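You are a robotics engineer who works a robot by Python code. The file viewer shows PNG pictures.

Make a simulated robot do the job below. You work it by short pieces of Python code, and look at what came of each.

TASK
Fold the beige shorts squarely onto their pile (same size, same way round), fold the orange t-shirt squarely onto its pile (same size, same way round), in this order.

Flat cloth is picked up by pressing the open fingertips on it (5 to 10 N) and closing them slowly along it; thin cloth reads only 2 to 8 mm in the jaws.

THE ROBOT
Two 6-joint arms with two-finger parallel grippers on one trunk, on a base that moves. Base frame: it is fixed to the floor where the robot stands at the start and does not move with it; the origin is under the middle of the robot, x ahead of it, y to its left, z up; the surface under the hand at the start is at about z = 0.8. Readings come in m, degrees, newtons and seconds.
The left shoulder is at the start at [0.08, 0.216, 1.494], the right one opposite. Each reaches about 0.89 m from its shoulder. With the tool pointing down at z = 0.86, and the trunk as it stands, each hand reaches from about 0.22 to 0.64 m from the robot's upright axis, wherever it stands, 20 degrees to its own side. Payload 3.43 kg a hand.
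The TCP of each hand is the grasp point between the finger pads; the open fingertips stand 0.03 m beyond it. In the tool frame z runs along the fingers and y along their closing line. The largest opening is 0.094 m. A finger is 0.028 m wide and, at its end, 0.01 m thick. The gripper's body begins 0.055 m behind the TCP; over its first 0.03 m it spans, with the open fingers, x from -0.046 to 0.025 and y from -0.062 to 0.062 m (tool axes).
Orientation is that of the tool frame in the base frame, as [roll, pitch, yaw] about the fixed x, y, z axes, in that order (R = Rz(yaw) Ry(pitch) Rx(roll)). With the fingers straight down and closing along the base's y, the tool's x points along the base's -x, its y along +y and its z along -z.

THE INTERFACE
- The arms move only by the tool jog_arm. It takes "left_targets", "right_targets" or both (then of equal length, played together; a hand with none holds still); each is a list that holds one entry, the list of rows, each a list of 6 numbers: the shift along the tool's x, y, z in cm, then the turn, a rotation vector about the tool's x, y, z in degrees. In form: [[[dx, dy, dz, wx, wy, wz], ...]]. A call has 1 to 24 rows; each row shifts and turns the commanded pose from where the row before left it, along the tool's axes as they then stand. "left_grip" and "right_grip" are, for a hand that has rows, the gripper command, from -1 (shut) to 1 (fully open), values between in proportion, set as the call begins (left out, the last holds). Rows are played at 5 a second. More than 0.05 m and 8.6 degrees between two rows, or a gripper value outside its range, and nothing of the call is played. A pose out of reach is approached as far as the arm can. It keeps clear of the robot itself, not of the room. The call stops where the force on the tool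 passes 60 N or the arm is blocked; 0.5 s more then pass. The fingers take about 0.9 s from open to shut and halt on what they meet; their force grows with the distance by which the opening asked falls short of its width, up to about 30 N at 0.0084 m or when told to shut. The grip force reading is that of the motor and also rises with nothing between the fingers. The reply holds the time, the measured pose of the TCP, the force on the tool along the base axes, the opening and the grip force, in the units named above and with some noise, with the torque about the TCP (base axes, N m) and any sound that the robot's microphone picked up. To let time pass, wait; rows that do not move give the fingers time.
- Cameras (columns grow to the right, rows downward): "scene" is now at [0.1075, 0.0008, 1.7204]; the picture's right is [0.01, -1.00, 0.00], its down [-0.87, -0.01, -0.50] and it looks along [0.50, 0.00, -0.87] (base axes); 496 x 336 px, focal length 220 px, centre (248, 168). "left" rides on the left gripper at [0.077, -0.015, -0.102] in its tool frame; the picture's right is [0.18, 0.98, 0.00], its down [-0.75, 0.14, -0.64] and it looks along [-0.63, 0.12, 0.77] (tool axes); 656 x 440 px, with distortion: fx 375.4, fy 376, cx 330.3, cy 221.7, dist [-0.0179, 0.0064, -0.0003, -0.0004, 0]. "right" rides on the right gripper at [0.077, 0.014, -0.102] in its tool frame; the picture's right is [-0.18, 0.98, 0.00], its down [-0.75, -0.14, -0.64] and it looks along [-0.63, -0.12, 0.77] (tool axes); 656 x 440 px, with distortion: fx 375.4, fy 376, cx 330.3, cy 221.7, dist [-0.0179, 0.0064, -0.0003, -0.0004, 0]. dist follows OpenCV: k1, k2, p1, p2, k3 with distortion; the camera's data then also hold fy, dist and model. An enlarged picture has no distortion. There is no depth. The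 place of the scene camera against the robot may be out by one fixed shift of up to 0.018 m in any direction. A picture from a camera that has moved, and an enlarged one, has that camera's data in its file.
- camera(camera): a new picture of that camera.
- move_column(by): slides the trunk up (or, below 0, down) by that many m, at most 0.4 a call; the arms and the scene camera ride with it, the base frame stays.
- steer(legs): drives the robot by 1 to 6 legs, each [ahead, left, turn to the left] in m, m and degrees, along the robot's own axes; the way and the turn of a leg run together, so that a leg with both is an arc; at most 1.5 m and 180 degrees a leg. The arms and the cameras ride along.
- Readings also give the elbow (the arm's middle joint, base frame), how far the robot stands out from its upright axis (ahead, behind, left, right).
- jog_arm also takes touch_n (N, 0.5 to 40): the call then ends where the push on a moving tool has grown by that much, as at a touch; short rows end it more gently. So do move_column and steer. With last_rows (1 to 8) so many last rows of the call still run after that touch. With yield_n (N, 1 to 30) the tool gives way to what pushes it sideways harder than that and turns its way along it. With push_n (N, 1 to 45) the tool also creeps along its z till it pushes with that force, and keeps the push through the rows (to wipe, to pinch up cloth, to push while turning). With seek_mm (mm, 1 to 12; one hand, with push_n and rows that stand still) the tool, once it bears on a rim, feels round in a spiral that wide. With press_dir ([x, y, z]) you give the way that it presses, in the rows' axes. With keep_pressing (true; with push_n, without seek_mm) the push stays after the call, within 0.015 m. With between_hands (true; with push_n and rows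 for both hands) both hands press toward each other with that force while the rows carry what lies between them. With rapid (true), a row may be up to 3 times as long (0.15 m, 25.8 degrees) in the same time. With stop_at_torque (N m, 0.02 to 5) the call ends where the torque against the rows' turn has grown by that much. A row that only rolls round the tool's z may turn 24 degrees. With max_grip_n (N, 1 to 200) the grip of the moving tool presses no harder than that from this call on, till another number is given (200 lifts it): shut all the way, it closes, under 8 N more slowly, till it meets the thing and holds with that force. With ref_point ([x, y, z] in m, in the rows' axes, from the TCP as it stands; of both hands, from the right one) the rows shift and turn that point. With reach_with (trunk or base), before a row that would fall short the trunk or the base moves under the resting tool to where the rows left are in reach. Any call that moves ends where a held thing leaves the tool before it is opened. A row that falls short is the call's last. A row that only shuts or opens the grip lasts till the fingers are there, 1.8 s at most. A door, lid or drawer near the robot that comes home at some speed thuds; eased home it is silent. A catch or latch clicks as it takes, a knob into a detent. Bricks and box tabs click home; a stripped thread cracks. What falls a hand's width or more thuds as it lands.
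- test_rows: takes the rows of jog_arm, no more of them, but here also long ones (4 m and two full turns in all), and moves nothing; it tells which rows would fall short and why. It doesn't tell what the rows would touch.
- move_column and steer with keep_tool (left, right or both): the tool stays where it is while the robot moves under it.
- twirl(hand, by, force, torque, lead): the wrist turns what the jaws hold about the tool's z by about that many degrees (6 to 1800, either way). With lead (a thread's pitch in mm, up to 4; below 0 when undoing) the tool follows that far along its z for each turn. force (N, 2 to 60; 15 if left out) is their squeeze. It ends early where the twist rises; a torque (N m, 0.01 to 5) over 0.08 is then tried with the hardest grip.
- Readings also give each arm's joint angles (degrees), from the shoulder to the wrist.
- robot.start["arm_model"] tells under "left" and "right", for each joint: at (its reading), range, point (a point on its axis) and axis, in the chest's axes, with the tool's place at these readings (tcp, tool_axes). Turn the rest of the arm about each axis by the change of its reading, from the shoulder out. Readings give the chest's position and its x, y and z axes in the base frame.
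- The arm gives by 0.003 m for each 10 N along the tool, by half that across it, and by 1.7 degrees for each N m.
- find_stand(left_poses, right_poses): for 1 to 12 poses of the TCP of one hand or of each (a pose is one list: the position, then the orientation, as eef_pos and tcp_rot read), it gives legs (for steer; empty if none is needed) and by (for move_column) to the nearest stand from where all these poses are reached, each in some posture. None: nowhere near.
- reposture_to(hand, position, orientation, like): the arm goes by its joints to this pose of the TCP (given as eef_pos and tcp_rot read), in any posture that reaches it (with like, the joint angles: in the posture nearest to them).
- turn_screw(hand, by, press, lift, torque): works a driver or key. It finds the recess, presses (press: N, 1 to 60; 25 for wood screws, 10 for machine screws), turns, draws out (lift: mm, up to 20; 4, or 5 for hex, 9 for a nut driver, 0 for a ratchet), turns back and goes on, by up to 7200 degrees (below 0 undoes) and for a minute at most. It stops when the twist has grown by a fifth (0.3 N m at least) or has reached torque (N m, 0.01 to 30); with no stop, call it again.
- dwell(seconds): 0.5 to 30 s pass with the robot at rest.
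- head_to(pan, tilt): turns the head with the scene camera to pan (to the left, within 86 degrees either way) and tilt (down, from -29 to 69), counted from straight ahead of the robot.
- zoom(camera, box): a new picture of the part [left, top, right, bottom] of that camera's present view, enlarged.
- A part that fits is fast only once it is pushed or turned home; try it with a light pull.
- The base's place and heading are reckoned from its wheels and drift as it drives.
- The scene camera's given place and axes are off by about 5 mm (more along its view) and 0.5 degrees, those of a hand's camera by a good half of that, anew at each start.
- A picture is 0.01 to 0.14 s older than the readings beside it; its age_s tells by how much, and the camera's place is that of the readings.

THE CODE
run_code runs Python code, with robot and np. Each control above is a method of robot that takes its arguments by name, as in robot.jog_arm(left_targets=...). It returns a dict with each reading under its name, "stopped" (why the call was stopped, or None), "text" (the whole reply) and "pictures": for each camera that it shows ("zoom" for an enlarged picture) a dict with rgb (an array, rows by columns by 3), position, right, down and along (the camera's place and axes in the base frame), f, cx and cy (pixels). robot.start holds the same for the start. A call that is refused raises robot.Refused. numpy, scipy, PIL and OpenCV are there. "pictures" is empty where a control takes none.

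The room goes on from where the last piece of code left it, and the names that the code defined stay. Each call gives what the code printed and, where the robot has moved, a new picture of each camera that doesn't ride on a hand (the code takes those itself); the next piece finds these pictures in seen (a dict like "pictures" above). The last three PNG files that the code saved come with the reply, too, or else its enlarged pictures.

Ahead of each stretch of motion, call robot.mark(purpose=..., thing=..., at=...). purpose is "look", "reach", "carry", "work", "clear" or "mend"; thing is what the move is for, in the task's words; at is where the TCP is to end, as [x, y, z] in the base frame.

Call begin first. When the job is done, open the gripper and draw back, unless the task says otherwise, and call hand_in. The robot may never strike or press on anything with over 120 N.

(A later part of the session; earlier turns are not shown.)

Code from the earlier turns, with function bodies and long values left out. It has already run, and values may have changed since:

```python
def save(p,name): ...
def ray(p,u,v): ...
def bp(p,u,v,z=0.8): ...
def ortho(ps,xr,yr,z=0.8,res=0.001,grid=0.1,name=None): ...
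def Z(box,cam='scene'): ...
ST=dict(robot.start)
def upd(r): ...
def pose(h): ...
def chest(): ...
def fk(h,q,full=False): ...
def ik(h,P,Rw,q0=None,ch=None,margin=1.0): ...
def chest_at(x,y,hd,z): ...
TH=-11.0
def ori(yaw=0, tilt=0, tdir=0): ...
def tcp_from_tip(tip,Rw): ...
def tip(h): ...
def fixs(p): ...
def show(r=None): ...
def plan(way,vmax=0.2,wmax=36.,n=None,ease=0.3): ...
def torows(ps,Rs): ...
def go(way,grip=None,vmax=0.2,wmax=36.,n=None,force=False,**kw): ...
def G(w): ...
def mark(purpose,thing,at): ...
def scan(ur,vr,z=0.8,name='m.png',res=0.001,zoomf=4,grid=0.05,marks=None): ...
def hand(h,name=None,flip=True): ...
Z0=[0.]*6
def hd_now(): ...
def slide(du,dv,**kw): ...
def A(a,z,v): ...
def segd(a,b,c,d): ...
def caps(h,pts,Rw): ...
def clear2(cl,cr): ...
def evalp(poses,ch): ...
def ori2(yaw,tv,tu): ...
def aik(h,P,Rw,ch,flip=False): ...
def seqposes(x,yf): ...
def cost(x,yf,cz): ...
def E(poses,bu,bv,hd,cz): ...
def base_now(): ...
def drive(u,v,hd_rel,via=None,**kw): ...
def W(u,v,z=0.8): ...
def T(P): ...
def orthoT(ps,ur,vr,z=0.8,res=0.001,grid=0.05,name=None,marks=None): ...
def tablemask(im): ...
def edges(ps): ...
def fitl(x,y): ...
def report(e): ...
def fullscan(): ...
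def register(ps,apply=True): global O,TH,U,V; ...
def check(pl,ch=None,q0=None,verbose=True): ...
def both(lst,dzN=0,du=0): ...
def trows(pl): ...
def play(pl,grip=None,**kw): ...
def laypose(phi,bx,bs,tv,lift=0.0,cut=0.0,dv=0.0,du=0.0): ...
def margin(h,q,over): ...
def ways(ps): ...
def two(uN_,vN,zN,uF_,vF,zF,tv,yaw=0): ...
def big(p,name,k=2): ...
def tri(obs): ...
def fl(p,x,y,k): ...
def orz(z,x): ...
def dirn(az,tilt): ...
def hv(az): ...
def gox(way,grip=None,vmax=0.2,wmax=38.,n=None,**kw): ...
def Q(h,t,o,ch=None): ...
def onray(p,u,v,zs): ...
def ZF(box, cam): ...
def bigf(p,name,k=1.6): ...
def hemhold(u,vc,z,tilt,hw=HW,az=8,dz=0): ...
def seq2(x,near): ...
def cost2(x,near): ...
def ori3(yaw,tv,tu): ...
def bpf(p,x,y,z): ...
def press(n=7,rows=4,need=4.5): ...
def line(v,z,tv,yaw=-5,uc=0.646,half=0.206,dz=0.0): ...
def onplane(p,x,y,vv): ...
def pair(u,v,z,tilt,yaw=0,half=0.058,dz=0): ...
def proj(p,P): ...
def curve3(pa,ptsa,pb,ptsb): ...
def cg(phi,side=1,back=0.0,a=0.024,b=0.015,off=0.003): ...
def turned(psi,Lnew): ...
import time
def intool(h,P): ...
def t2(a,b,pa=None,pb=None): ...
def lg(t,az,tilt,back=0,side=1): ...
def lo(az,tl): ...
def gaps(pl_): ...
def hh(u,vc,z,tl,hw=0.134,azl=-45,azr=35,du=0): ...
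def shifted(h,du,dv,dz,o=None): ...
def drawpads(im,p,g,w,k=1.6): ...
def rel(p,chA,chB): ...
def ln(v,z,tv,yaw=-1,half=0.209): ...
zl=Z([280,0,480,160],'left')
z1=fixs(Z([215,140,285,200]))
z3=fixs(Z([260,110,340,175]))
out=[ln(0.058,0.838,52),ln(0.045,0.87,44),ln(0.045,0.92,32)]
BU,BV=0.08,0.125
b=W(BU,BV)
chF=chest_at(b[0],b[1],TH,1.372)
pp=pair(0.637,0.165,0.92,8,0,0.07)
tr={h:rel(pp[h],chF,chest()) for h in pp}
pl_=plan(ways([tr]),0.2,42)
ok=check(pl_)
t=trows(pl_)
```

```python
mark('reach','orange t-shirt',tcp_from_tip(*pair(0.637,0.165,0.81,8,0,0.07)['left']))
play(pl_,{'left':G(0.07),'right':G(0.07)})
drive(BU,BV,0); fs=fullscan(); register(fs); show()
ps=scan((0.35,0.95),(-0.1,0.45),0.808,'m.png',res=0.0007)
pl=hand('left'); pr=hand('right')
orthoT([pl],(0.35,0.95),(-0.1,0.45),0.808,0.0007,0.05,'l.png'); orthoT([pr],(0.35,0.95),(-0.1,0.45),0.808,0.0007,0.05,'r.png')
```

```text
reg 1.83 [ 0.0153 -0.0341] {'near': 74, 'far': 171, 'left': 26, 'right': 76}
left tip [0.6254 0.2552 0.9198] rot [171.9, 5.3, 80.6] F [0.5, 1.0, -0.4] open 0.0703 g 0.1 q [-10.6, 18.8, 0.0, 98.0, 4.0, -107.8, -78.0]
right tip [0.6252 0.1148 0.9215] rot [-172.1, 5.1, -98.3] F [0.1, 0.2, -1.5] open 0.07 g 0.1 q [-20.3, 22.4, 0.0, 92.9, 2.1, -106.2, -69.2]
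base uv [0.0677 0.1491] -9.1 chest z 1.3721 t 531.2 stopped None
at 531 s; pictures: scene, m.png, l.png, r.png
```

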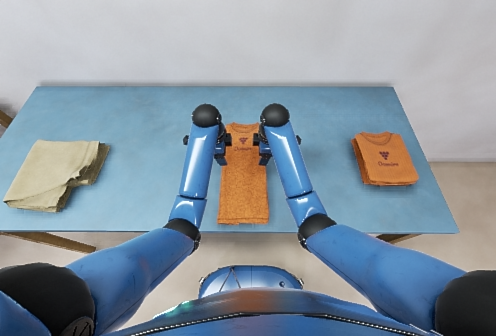

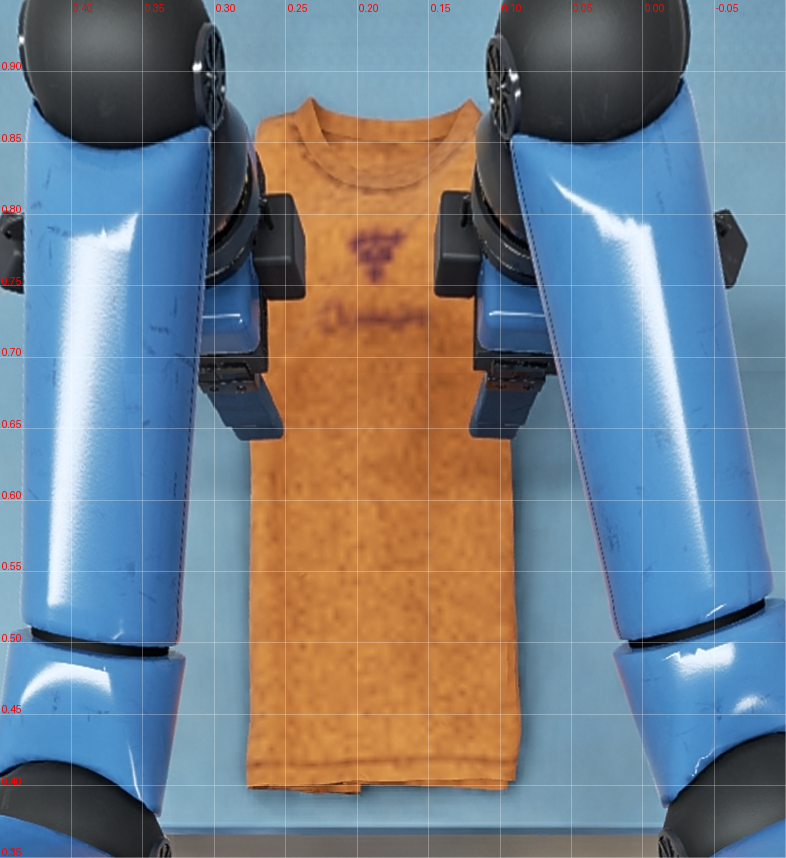

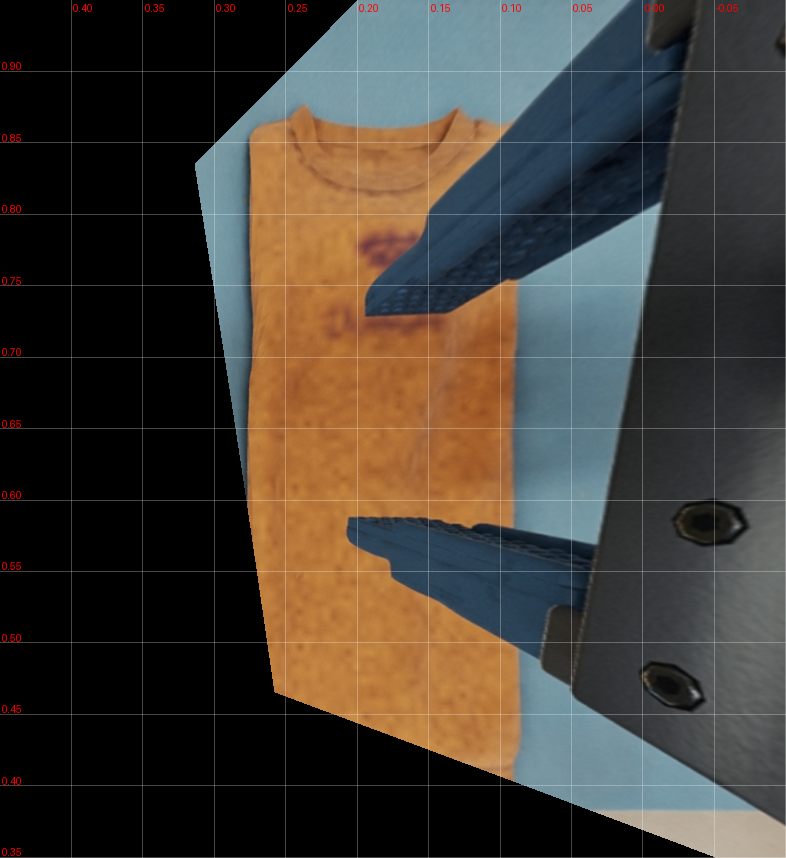

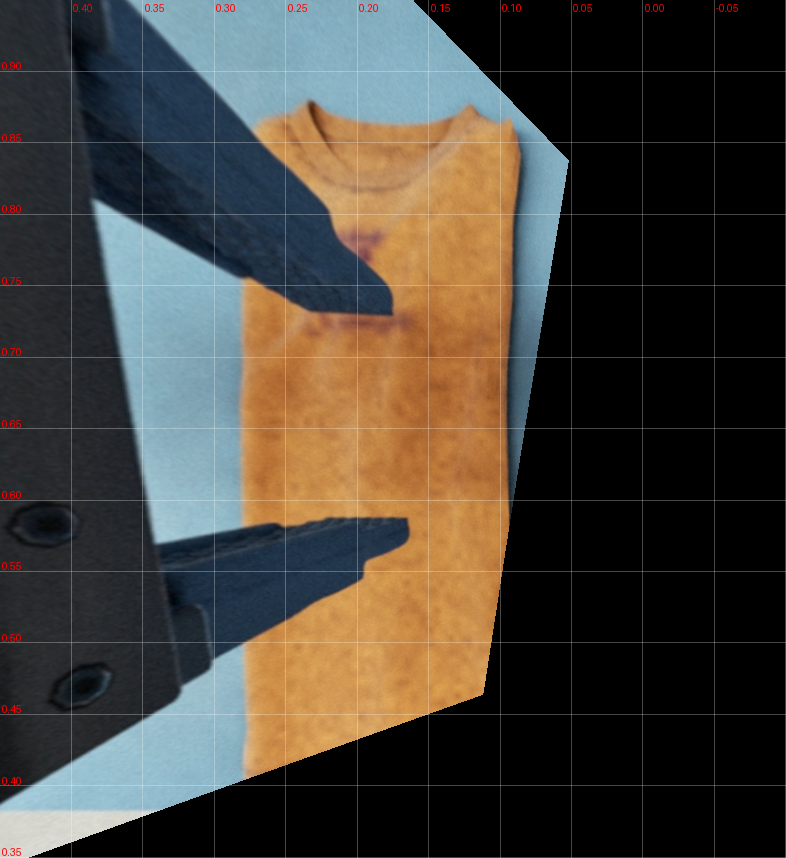

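```python
SP=3
pn=pair(0.632,0.185,0.820,0,0,0.069)
gox(ways([pn]),{'left':G(0.066),'right':G(0.066)},vmax=0.12); press(9.5,4,7.5); show()
pl=hand('left'); pr=hand('right'); bigf(pl,'l.png',1.6); bigf(pr,'r.png',1.6)
```

```text
left n 6 err 0.0000@6 elb z 1.04 body z 0.904 qmin [ -11.   19.   75.    3. -108.  -78.] qmax [-11.  23.  98.   4. -96. -78.] dq 5.0
right n 6 err 0.0000@1 elb z 1.05 body z 0.904 qmin [ -20.   22.   68.    2. -106.  -70.] qmax [-20.  27.  93.   3. -94. -69.] dq 6.0
arm clearance 0.050@6
[0.6324 0.2543 0.8037] [0.6323 0.1177 0.8045] [-0.3, 2.5, 8.4] [-1.5, -1.8, 9.6]
left tip [0.6324 0.2543 0.8037] rot [179.8, 3.0, 81.4] F [-0.3, 2.5, 8.4] open 0.0663 g 0.2 q [-11.1, 22.7, 0.0, 71.3, 2.9, -93.3, -78.5]
right tip [0.6323 0.1177 0.8045] rot [-179.7, 2.7, -98.8] F [-1.5, -1.8, 9.6] open 0.066 g 0.1 q [-20.0, 26.9, 0.0, 64.9, 2.5, -90.6, -70.0]
base uv [0.0678 0.1494] -9.1 chest z 1.3723 t 535.9 stopped None
at 536 s; pictures: scene, l.png, r.png
```

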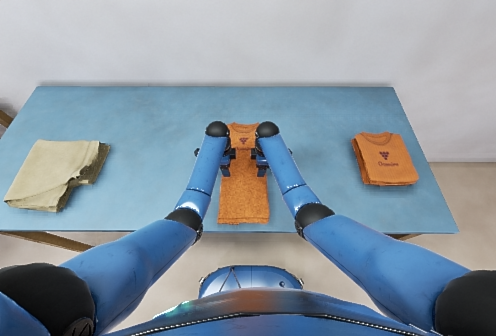

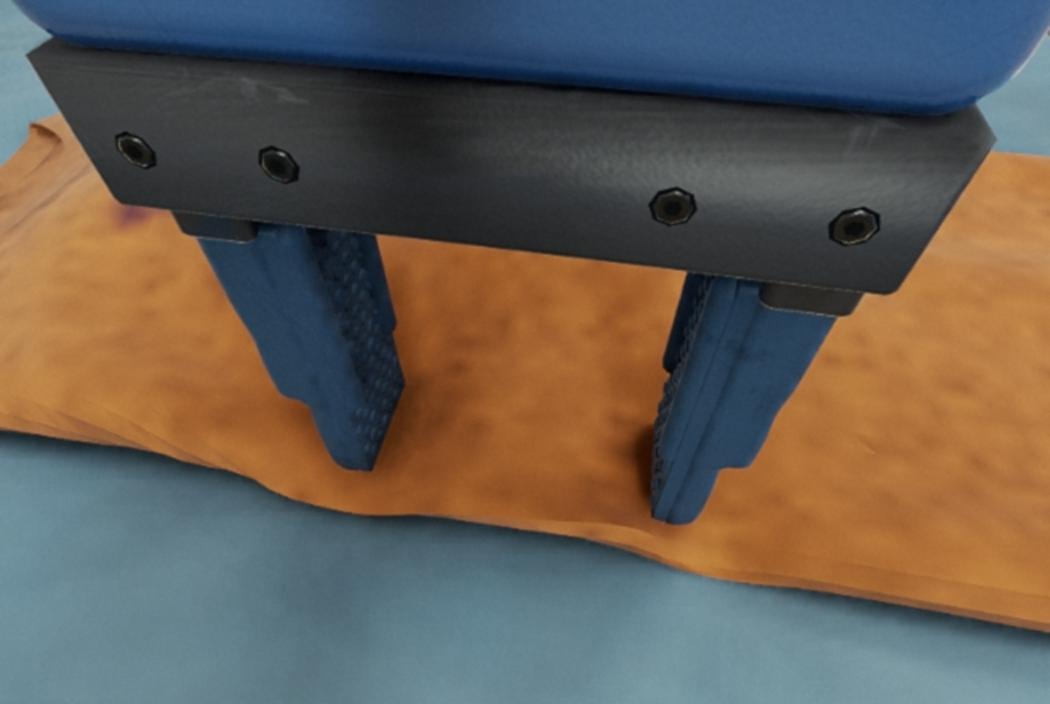

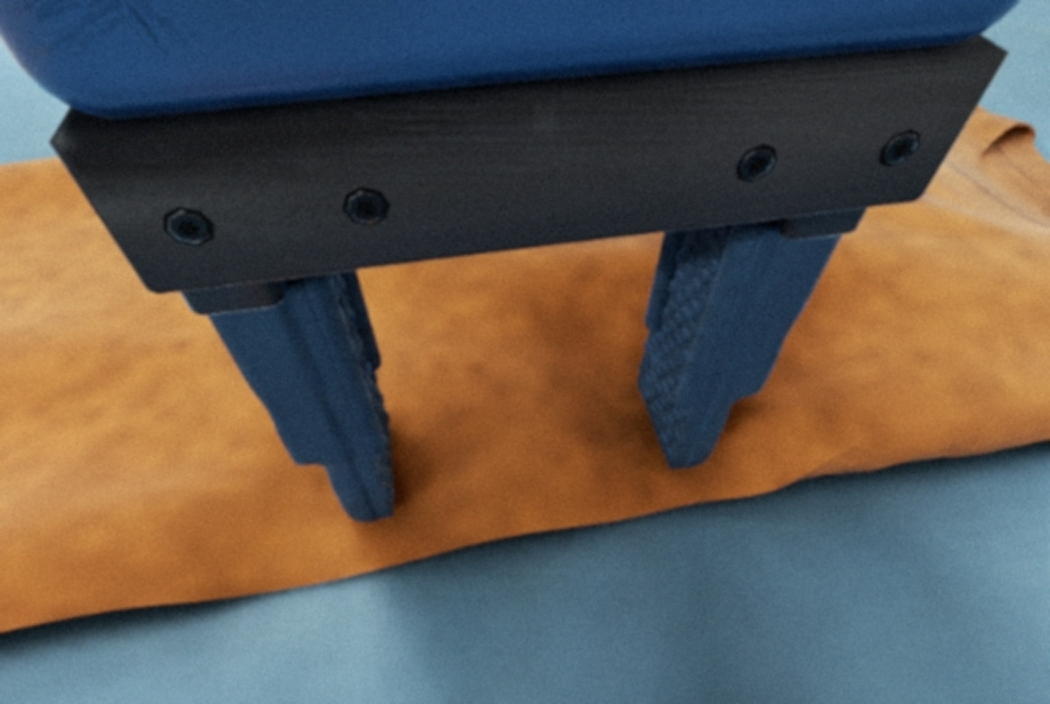

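```python
for w in (0.05,0.034,0.018,0.0):
    r=upd(robot.jog_arm(left_targets=[[Z0]*2],right_targets=[[Z0]*2],left_grip=G(w),right_grip=G(w),push_n=9.5))
    print(ST['left_opening'],ST['right_opening'],ST['left_gripper_force'],ST['right_gripper_force'],ST['left_ft_force'],ST['right_ft_force'],r['stopped'])
    if r['stopped']: break
show()
pl=hand('left'); pr=hand('right'); bigf(pl,'l.png',1.6); bigf(pr,'r.png',1.6)
```

```text
0.049 0.0495 1.5 1.1 [-1.2, 2.1, 11.3] [1.9, -0.1, 7.7] None
0.0333 0.0338 1.0 2.2 [-0.9, 1.3, 7.5] [-1.6, -1.1, 11.2] None
0.0175 0.017 2.5 3.6 [-1.3, 0.2, 9.2] [2.1, -1.7, 9.5] None
0.0067 0.0065 23.3 24.5 [1.2, 1.2, 9.1] [0.0, -1.6, 9.6] None
left tip [0.6326 0.2542 0.8035] rot [179.8, 3.2, 81.4] F [1.2, 1.2, 9.1] open 0.0067 g 23.3 q [-11.0, 22.8, 0.0, 71.2, 3.2, -93.2, -78.5]
right tip [0.6329 0.1187 0.8045] rot [-179.7, 3.0, -98.6] F [0.0, -1.6, 9.6] open 0.0065 g 24.5 q [-19.9, 27.0, 0.0, 64.8, 2.8, -90.5, -70.3]
base uv [0.0678 0.1494] -9.1 chest z 1.3722 t 541.1 stopped None
at 541 s; pictures: scene, l.png, r.png
```

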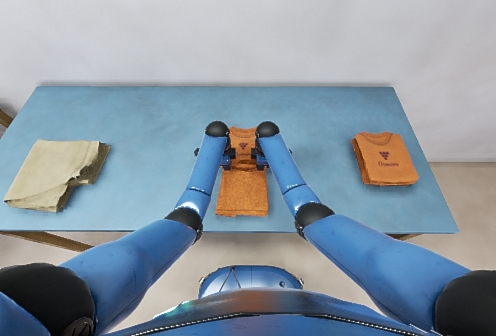

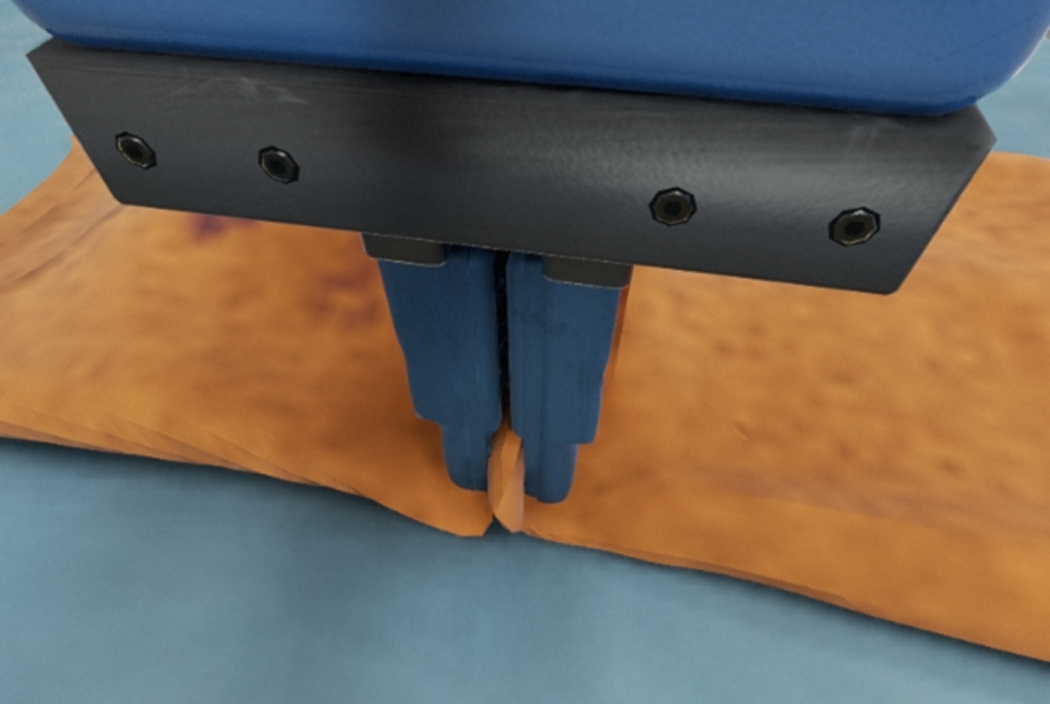

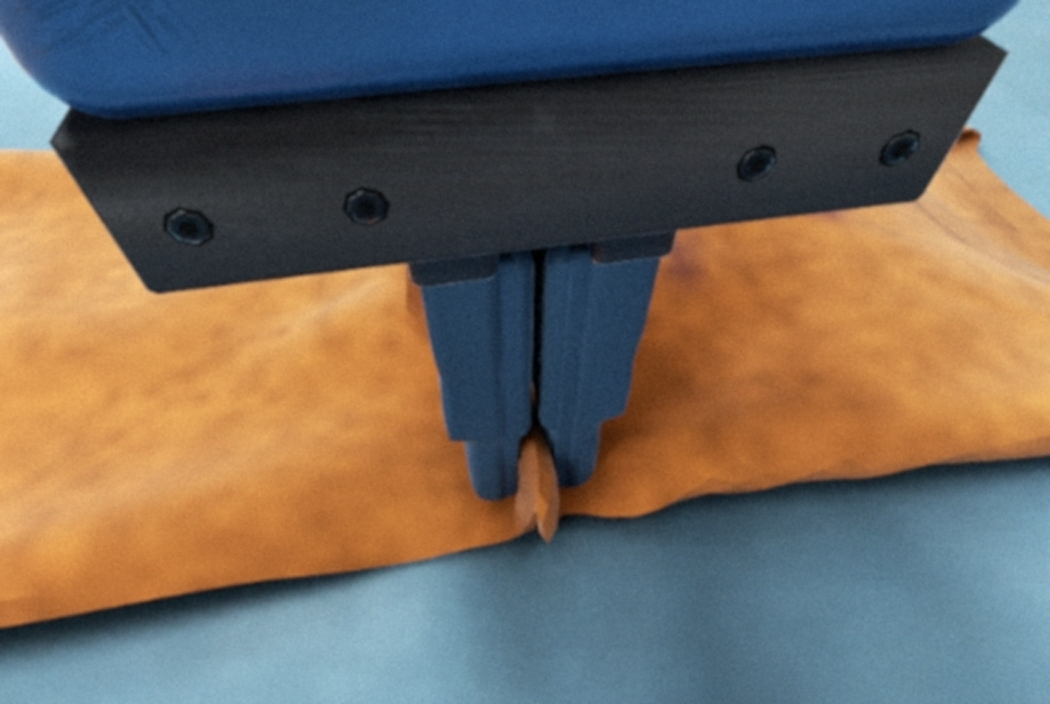

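```python
HF=0.0675
mark('carry','orange t-shirt',tcp_from_tip(*pair(0.565,-0.32,0.885,55,0,HF)['left']))
gox(ways([pair(0.634,0.1865,0.90,6,0,HF)]),{'left':-1,'right':-1},vmax=0.1); show()
pl=hand('left'); pr=hand('right'); bigf(pl,'l.png',1.6); bigf(pr,'r.png',1.6)
z1=fixs(Z([190,115,300,225])); big(z1,'z1.png',2)
```

```text
left n 7 err 0.0000@1 elb z 1.05 body z 0.887 qmin [ -12.   21.   71.    2. -106.  -79.] qmax [-11.  23.  91.   3. -93. -78.] dq 4.0
right n 7 err 0.0000@7 elb z 1.06 body z 0.888 qmin [ -21.   25.   65.    1. -103.  -70.] qmax [-20.  27.  85.   3. -90. -69.] dq 4.0
arm clearance 0.047@7
left tip [0.6343 0.2544 0.8944] rot [174.4, 2.8, 81.2] F [-0.3, 1.1, -0.9] open 0.0065 g 22.8 q [-11.7, 20.8, 0.0, 90.7, 1.6, -105.4, -77.6]
right tip [0.634  0.1183 0.8939] rot [-174.5, 3.1, -98.0] F [1.6, 0.9, -1.9] open 0.0063 g 23.7 q [-20.7, 24.3, 0.0, 85.1, 1.1, -103.1, -69.7]
base uv [0.0678 0.1494] -9.1 chest z 1.3721 t 543.0 stopped None
at 543 s; pictures: scene, l.png, r.png, z1.png
```

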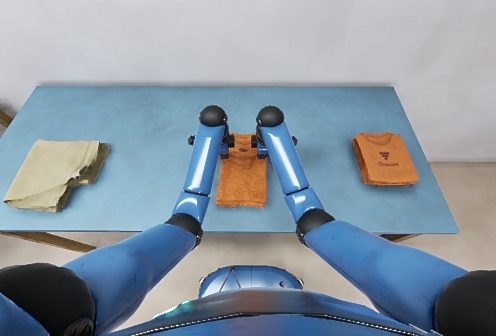

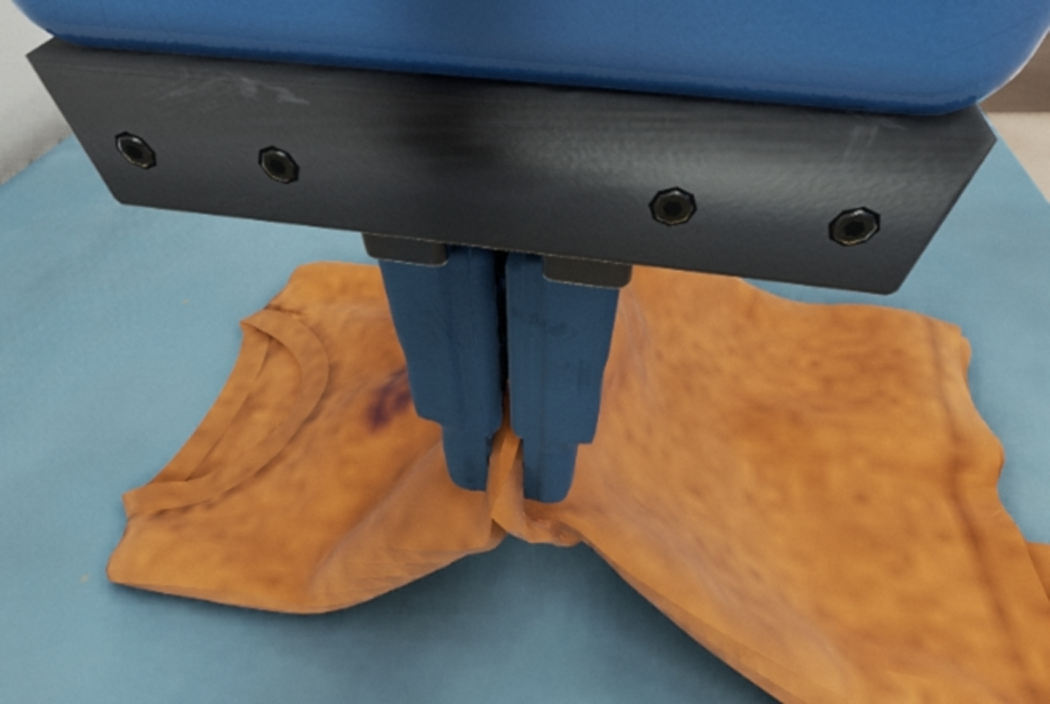

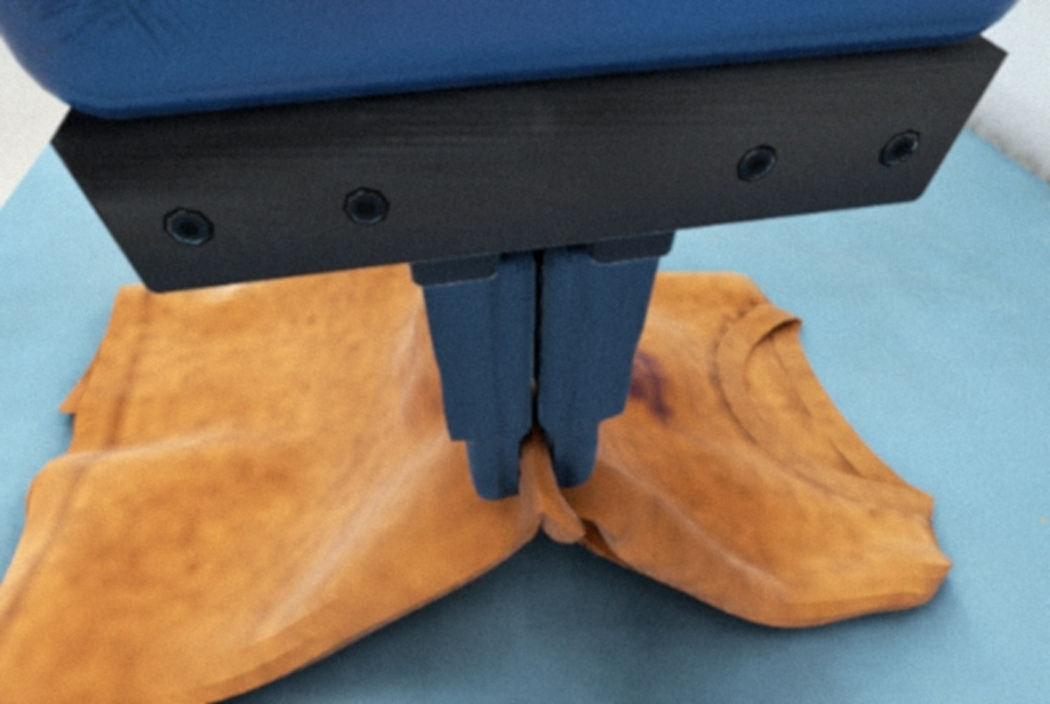

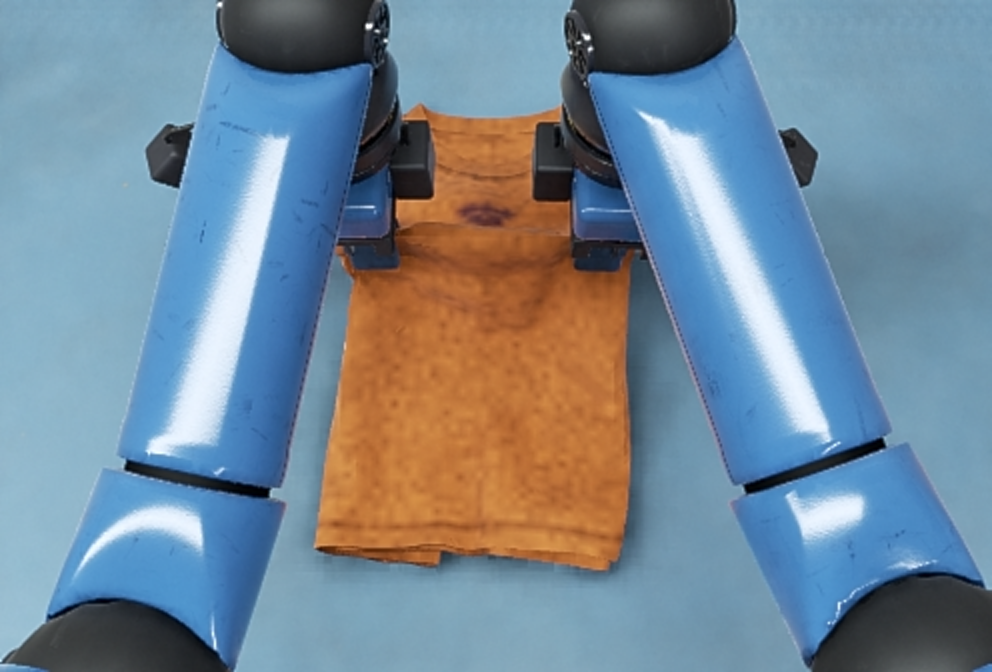

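```python
gox(ways([pair(0.645,0.1865,1.0,20,0,HF),pair(0.70,0.18,1.12,40,0,HF)]),vmax=0.12); show(); time.sleep(1.0)
pl=hand('left'); pr=hand('right'); bigf(pl,'l.png',1.6); bigf(pr,'r.png',1.6)
z1=fixs(Z([185,80,305,190])); big(z1,'z1.png',2)
```

```text
left n 12 err 0.0000@10 elb z 1.04 body z 0.972 qmin [ -14.   20.   91.   -7. -110.  -80.] qmax [ -12.   27.  117.    2. -104.  -78.] dq 5.0
right n 12 err 0.0000@1 elb z 1.05 body z 0.971 qmin [ -24.   23.   85.  -12. -108.  -75.] qmax [ -21.   29.  112.    1. -103.  -70.] dq 5.0
arm clearance 0.046@8
left tip [0.6994 0.2475 1.1203] rot [139.7, 2.3, 79.1] F [-1.4, 0.6, -1.0] open 0.0063 g 22.7 q [-14.3, 26.5, 0.0, 117.5, -6.4, -103.9, -80.7]
right tip [0.7001 0.1128 1.1215] rot [-139.6, 2.1, -97.1] F [0.2, -0.2, -1.0] open 0.006 g 23.0 q [-23.2, 29.2, 0.0, 112.5, -12.4, -102.6, -74.8]
base uv [0.0678 0.1494] -9.1 chest z 1.3721 t 545.8 stopped None
at 548 s; pictures: scene, l.png, r.png, z1.png
```

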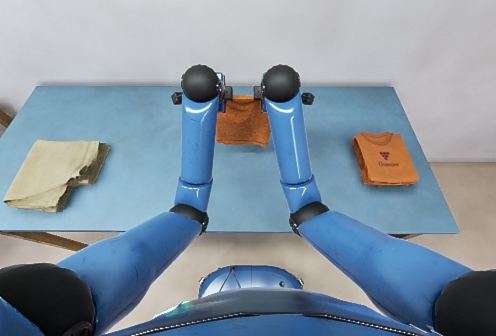

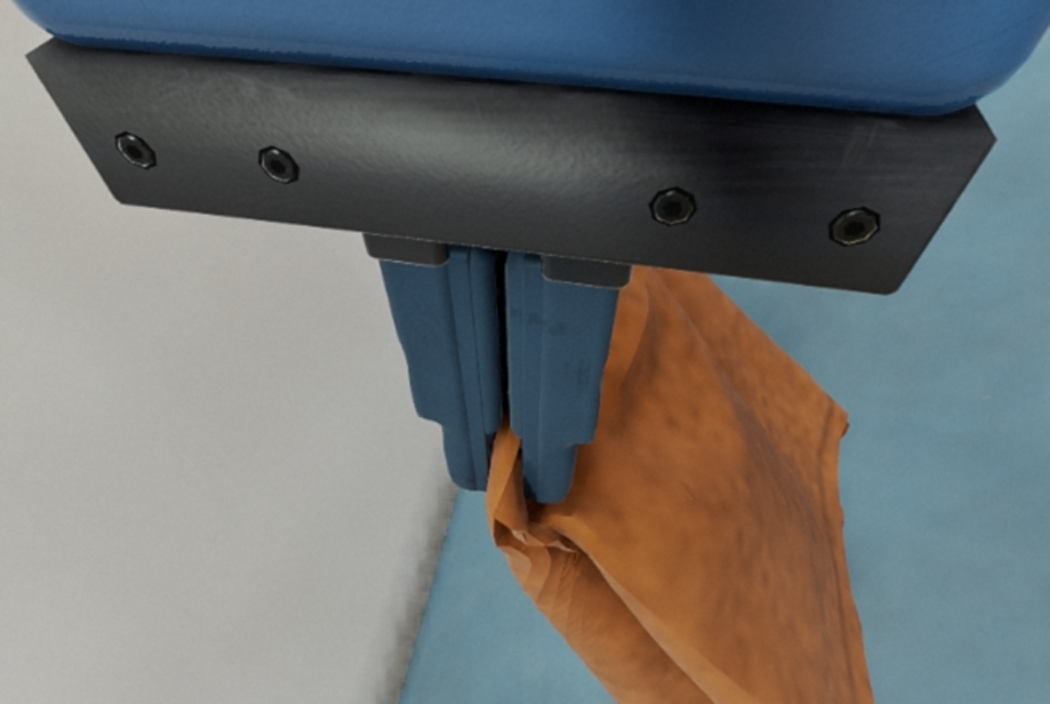

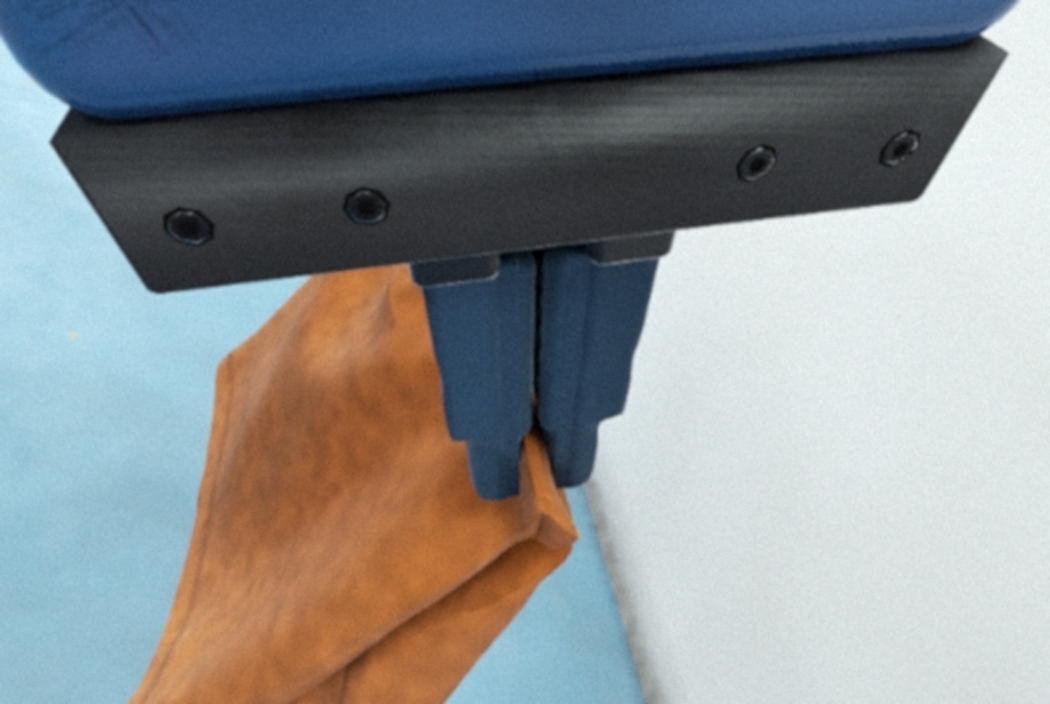

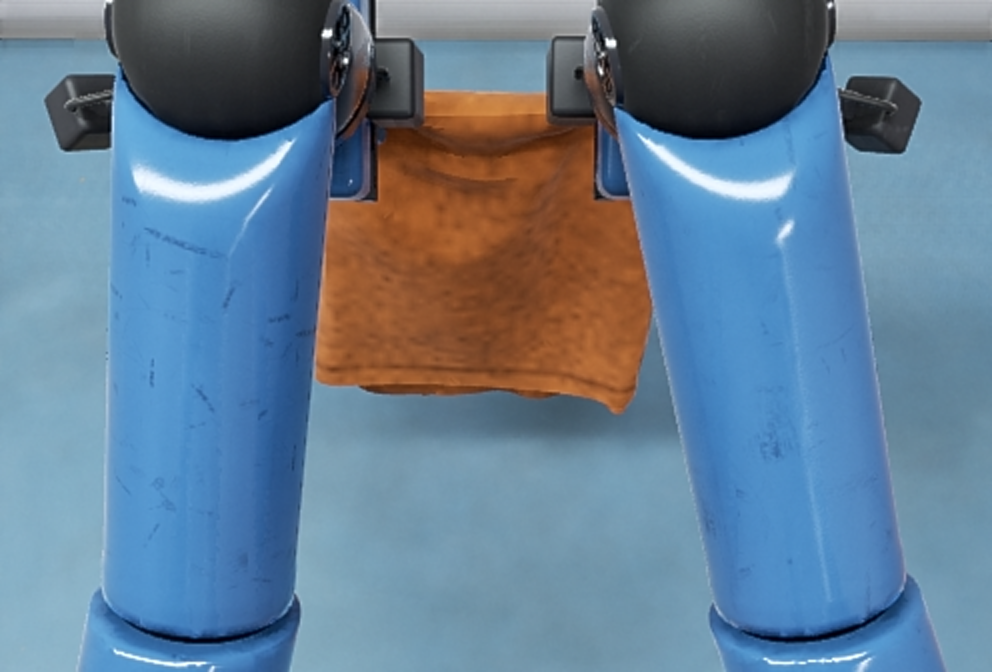

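```python
ps=scan((0.48,0.86),(-0.58,-0.20),0.857,'m.png',res=0.0005)
```

```text
at 548 s; pictures: m.png
```

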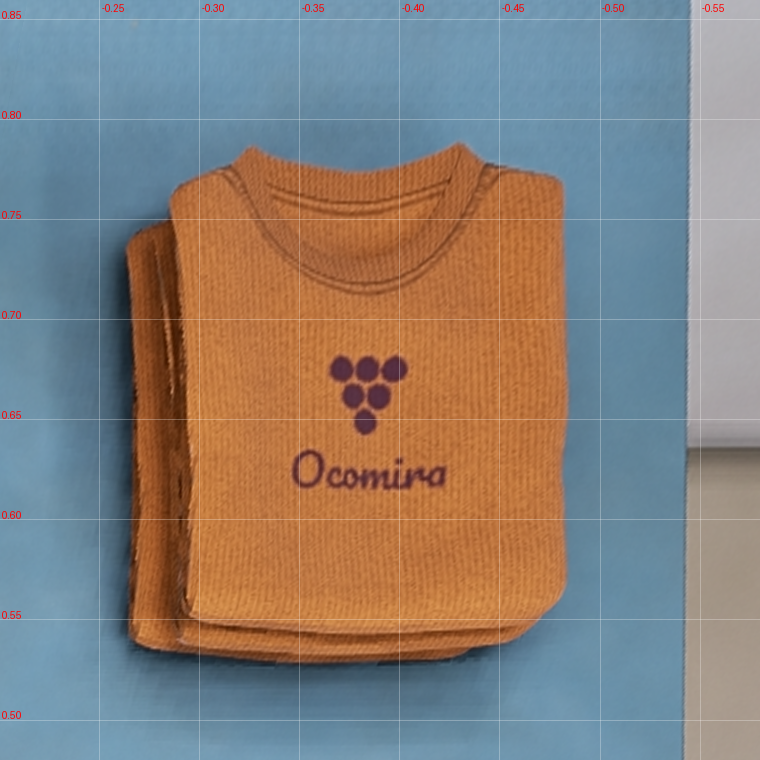

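```python
slide(0.005,-0.505); fs=fullscan(); register(fs); show()
ps=scan((0.48,0.86),(-0.58,-0.20),0.857,'m.png',res=0.0005)
pl=hand('left'); pr=hand('right')
orthoT([pl],(0.48,0.86),(-0.58,-0.20),0.857,0.0005,0.05,'l.png'); orthoT([pr],(0.48,0.86),(-0.58,-0.20),0.857,0.0005,0.05,'r.png')
```

```text
reg 0.3 [-0.0055  0.    ] {'near': 69, 'far': 107, 'left': 0, 'right': 0}
left tip [ 0.7039 -0.2488  1.1196] rot [139.7, 2.4, 79.4] F [-1.2, 1.2, -0.9] open 0.0063 g 21.8 q [-14.3, 26.5, 0.0, 117.5, -6.3, -103.9, -80.7]
right tip [ 0.7043 -0.3835  1.1205] rot [-139.7, 2.1, -96.8] F [0.8, -0.1, -2.3] open 0.006 g 23.6 q [-23.2, 29.1, 0.0, 112.5, -12.4, -102.6, -74.8]
base uv [ 0.0742 -0.3503] -8.7 chest z 1.3721 t 551.7 stopped None
at 552 s; pictures: scene, m.png, l.png, r.png
```

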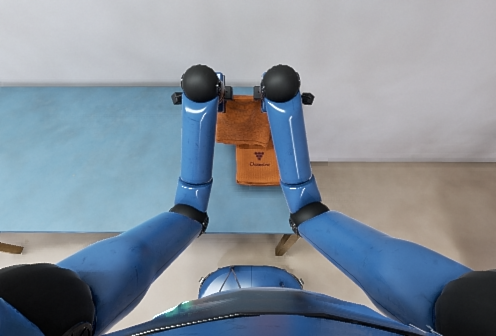

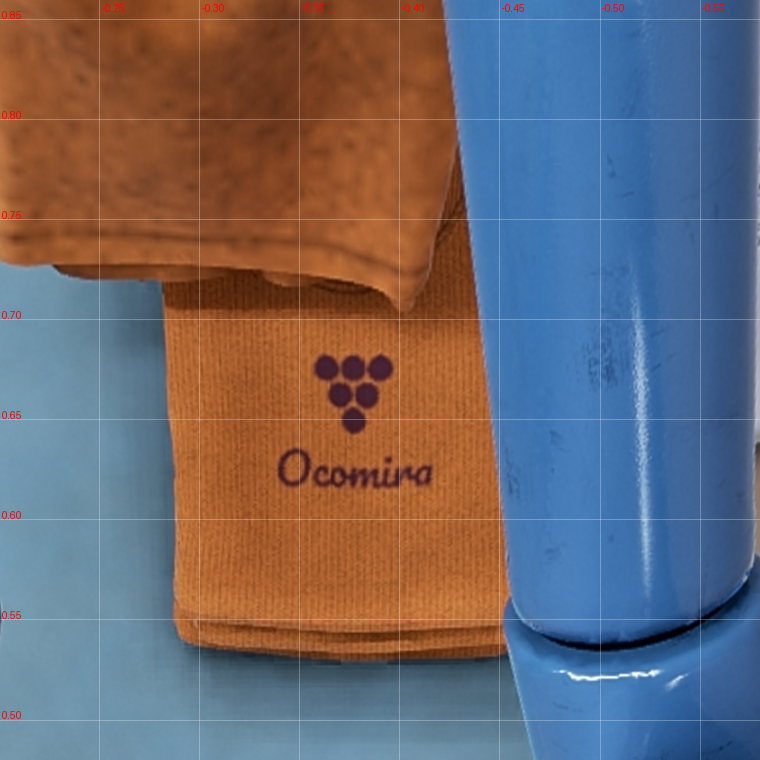

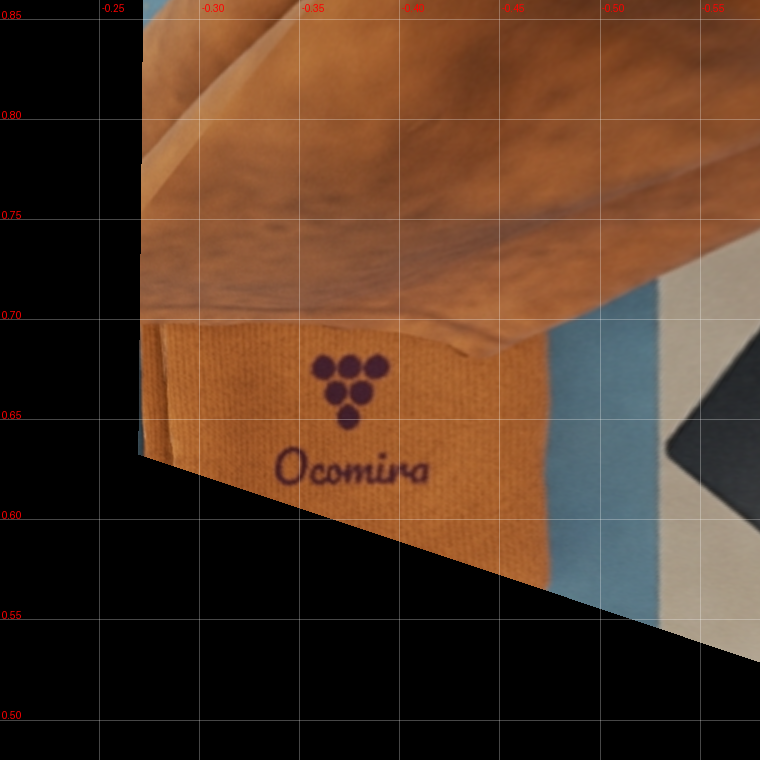

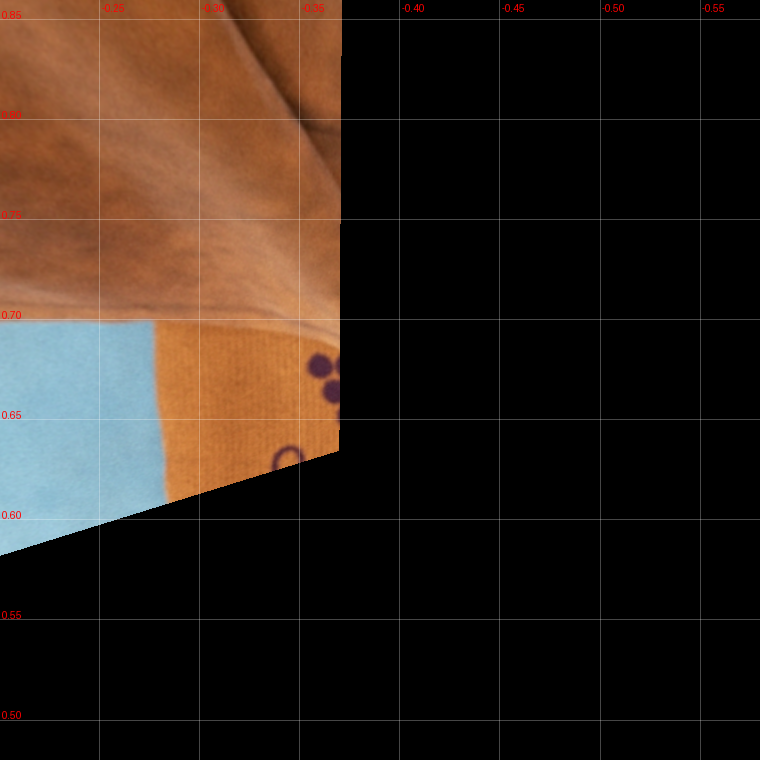

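```python
VC=-0.378
land=[pair(0.79,-0.365,1.122,45,0,HF),pair(0.825,VC,1.10,47,0,HF),pair(0.805,VC,1.066,48,0,HF),pair(0.745,VC,1.03,49,0,HF),pair(0.685,VC,0.982,51,0,HF),pair(0.628,VC,0.93,53,0,HF),pair(0.578,VC,0.892,55,0,HF)]
mark('carry','orange t-shirt',tcp_from_tip(*pair(0.565,VC,0.885,55,0,HF)['left']))
pl_=plan(ways(land),0.10,30); ok=check(pl_); t=trows(pl_); print(ok,t[:700])
if ok and 'every row' in t:
    gox(ways(land[:4]),vmax=0.10); show()
    pl=hand('left'); pr=hand('right'); bigf(pl,'l.png',1.6); bigf(pr,'r.png',1.6)
    z1=fixs(Z([205,95,315,195])); big(z1,'z1.png',2)
```

```text
left n 25 err 0.0000@8 elb z 1.01 body z 0.889 qmin [ -35.  -11.   89.  -32. -104.  -81.] qmax [-14.  37. 117.  -6. -54. -48.] dq 5.0
right n 25 err 0.0000@8 elb z 1.01 body z 0.889 qmin [ -25.  -16.   92.  -23. -103.  -81.] qmax [-12.  35. 115.  -6. -48. -60.] dq 4.0
arm clearance 0.046@0
True every row is in reach
left n 15 err 0.0000@7 elb z 1.04 body z 1.038 qmin [ -22.   20.   89.  -14. -104.  -81.] qmax [-14.  37. 117.  -6. -75. -72.] dq 5.0
right n 15 err 0.0000@3 elb z 1.04 body z 1.038 qmin [ -23.   18.   93.  -12. -103.  -81.] qmax [-12.  35. 112.  -6. -75. -75.] dq 4.0
arm clearance 0.046@0
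left tip [ 0.7447 -0.3122  1.0301] rot [130.9, 1.9, 79.2] F [0.2, 0.8, 0.1] open 0.0063 g 22.4 q [-21.5, 19.9, 0.0, 102.7, -13.7, -75.3, -72.1]
right tip [ 0.7446 -0.4467  1.0304] rot [-130.8, 2.2, -96.0] F [0.8, 1.8, -0.5] open 0.006 g 23.6 q [-14.5, 17.5, 0.0, 106.4, -7.8, -75.2, -78.6]
base uv [ 0.0741 -0.3505] -8.7 chest z 1.3721 t 555.9 stopped None
at 556 s; pictures: scene, l.png, r.png, z1.png
```

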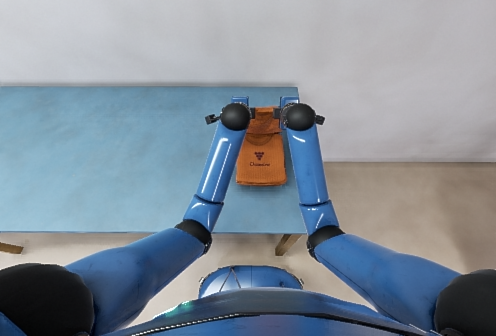

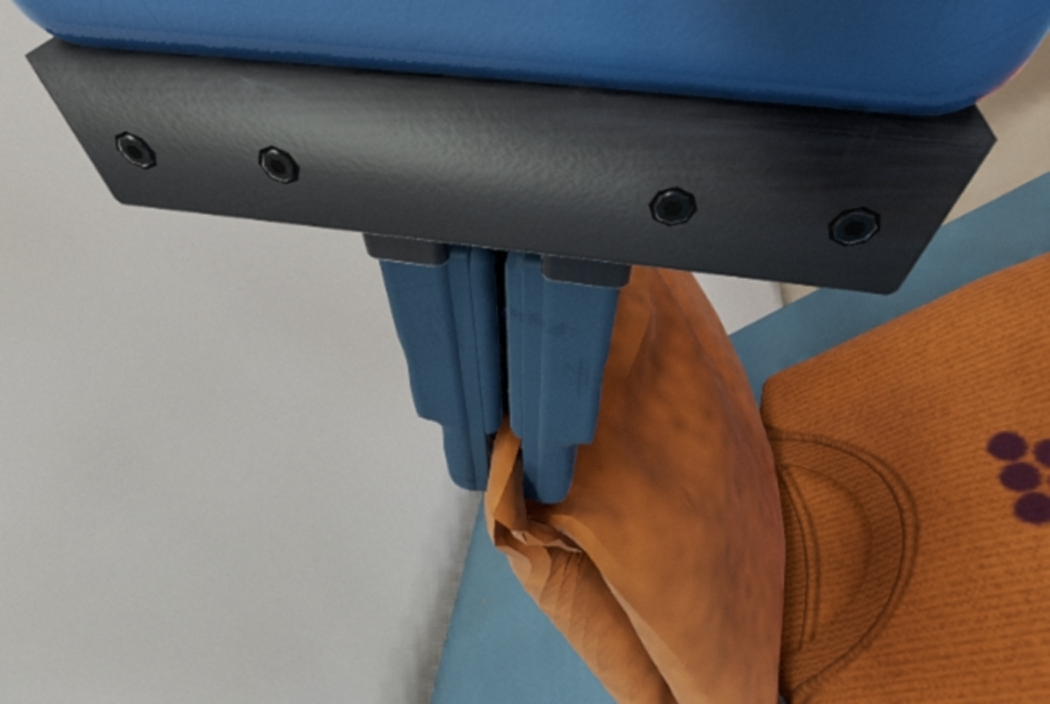

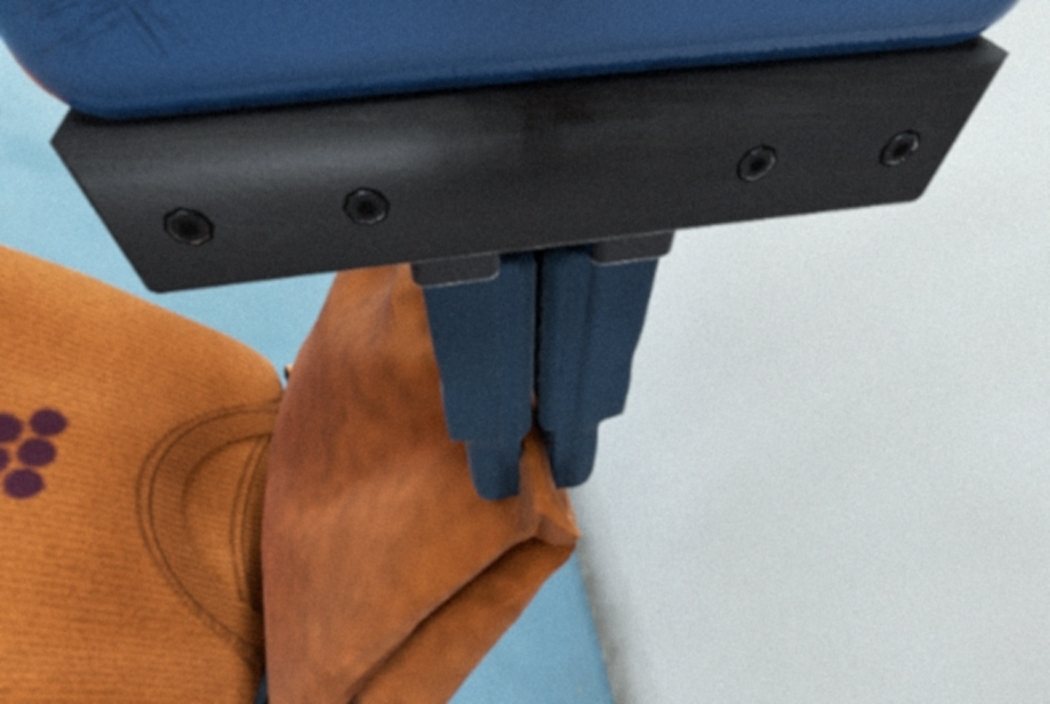

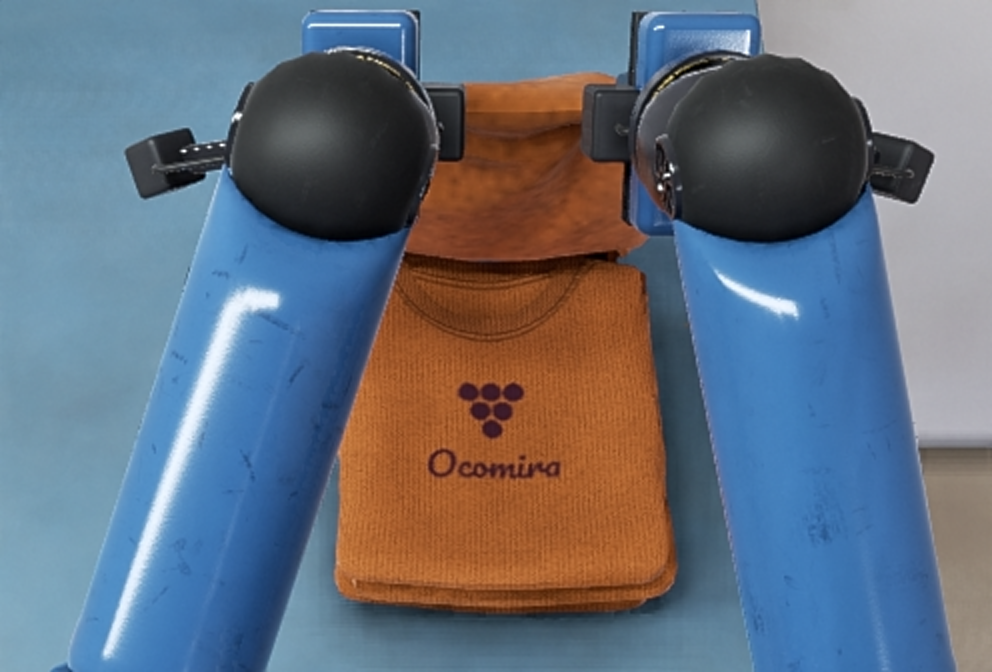

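```python
gox(ways(land[4:]),vmax=0.09); show()
pl=hand('left'); pr=hand('right'); bigf(pl,'l.png',1.6); bigf(pr,'r.png',1.6)
ps=scan((0.48,0.86),(-0.58,-0.20),0.875,'m.png',res=0.0005)
```

```text
left n 14 err 0.0000@0 elb z 1.01 body z 0.889 qmin [-35. -11. 103. -32. -75. -72.] qmax [-22.  20. 111. -14. -54. -48.] dq 3.0
right n 14 err 0.0000@1 elb z 1.01 body z 0.889 qmin [-25. -16. 106. -23. -75. -79.] qmax [-14.  18. 115.  -8. -48. -60.] dq 3.0
arm clearance 0.047@14
left tip [ 0.5778 -0.3108  0.8926] rot [125.1, 1.6, 79.5] F [0.1, 0.3, 0.5] open 0.0063 g 22.6 q [-35.3, -11.2, 0.0, 111.1, -32.6, -54.3, -47.7]
right tip [ 0.5777 -0.4452  0.8923] rot [-125.3, 1.5, -96.0] F [1.4, 0.1, -0.8] open 0.006 g 23.1 q [-25.1, -15.5, 0.0, 114.8, -23.3, -49.0, -59.6]
base uv [ 0.0741 -0.3505] -8.7 chest z 1.3721 t 559.6 stopped None
at 560 s; pictures: scene, l.png, r.png, m.png
```

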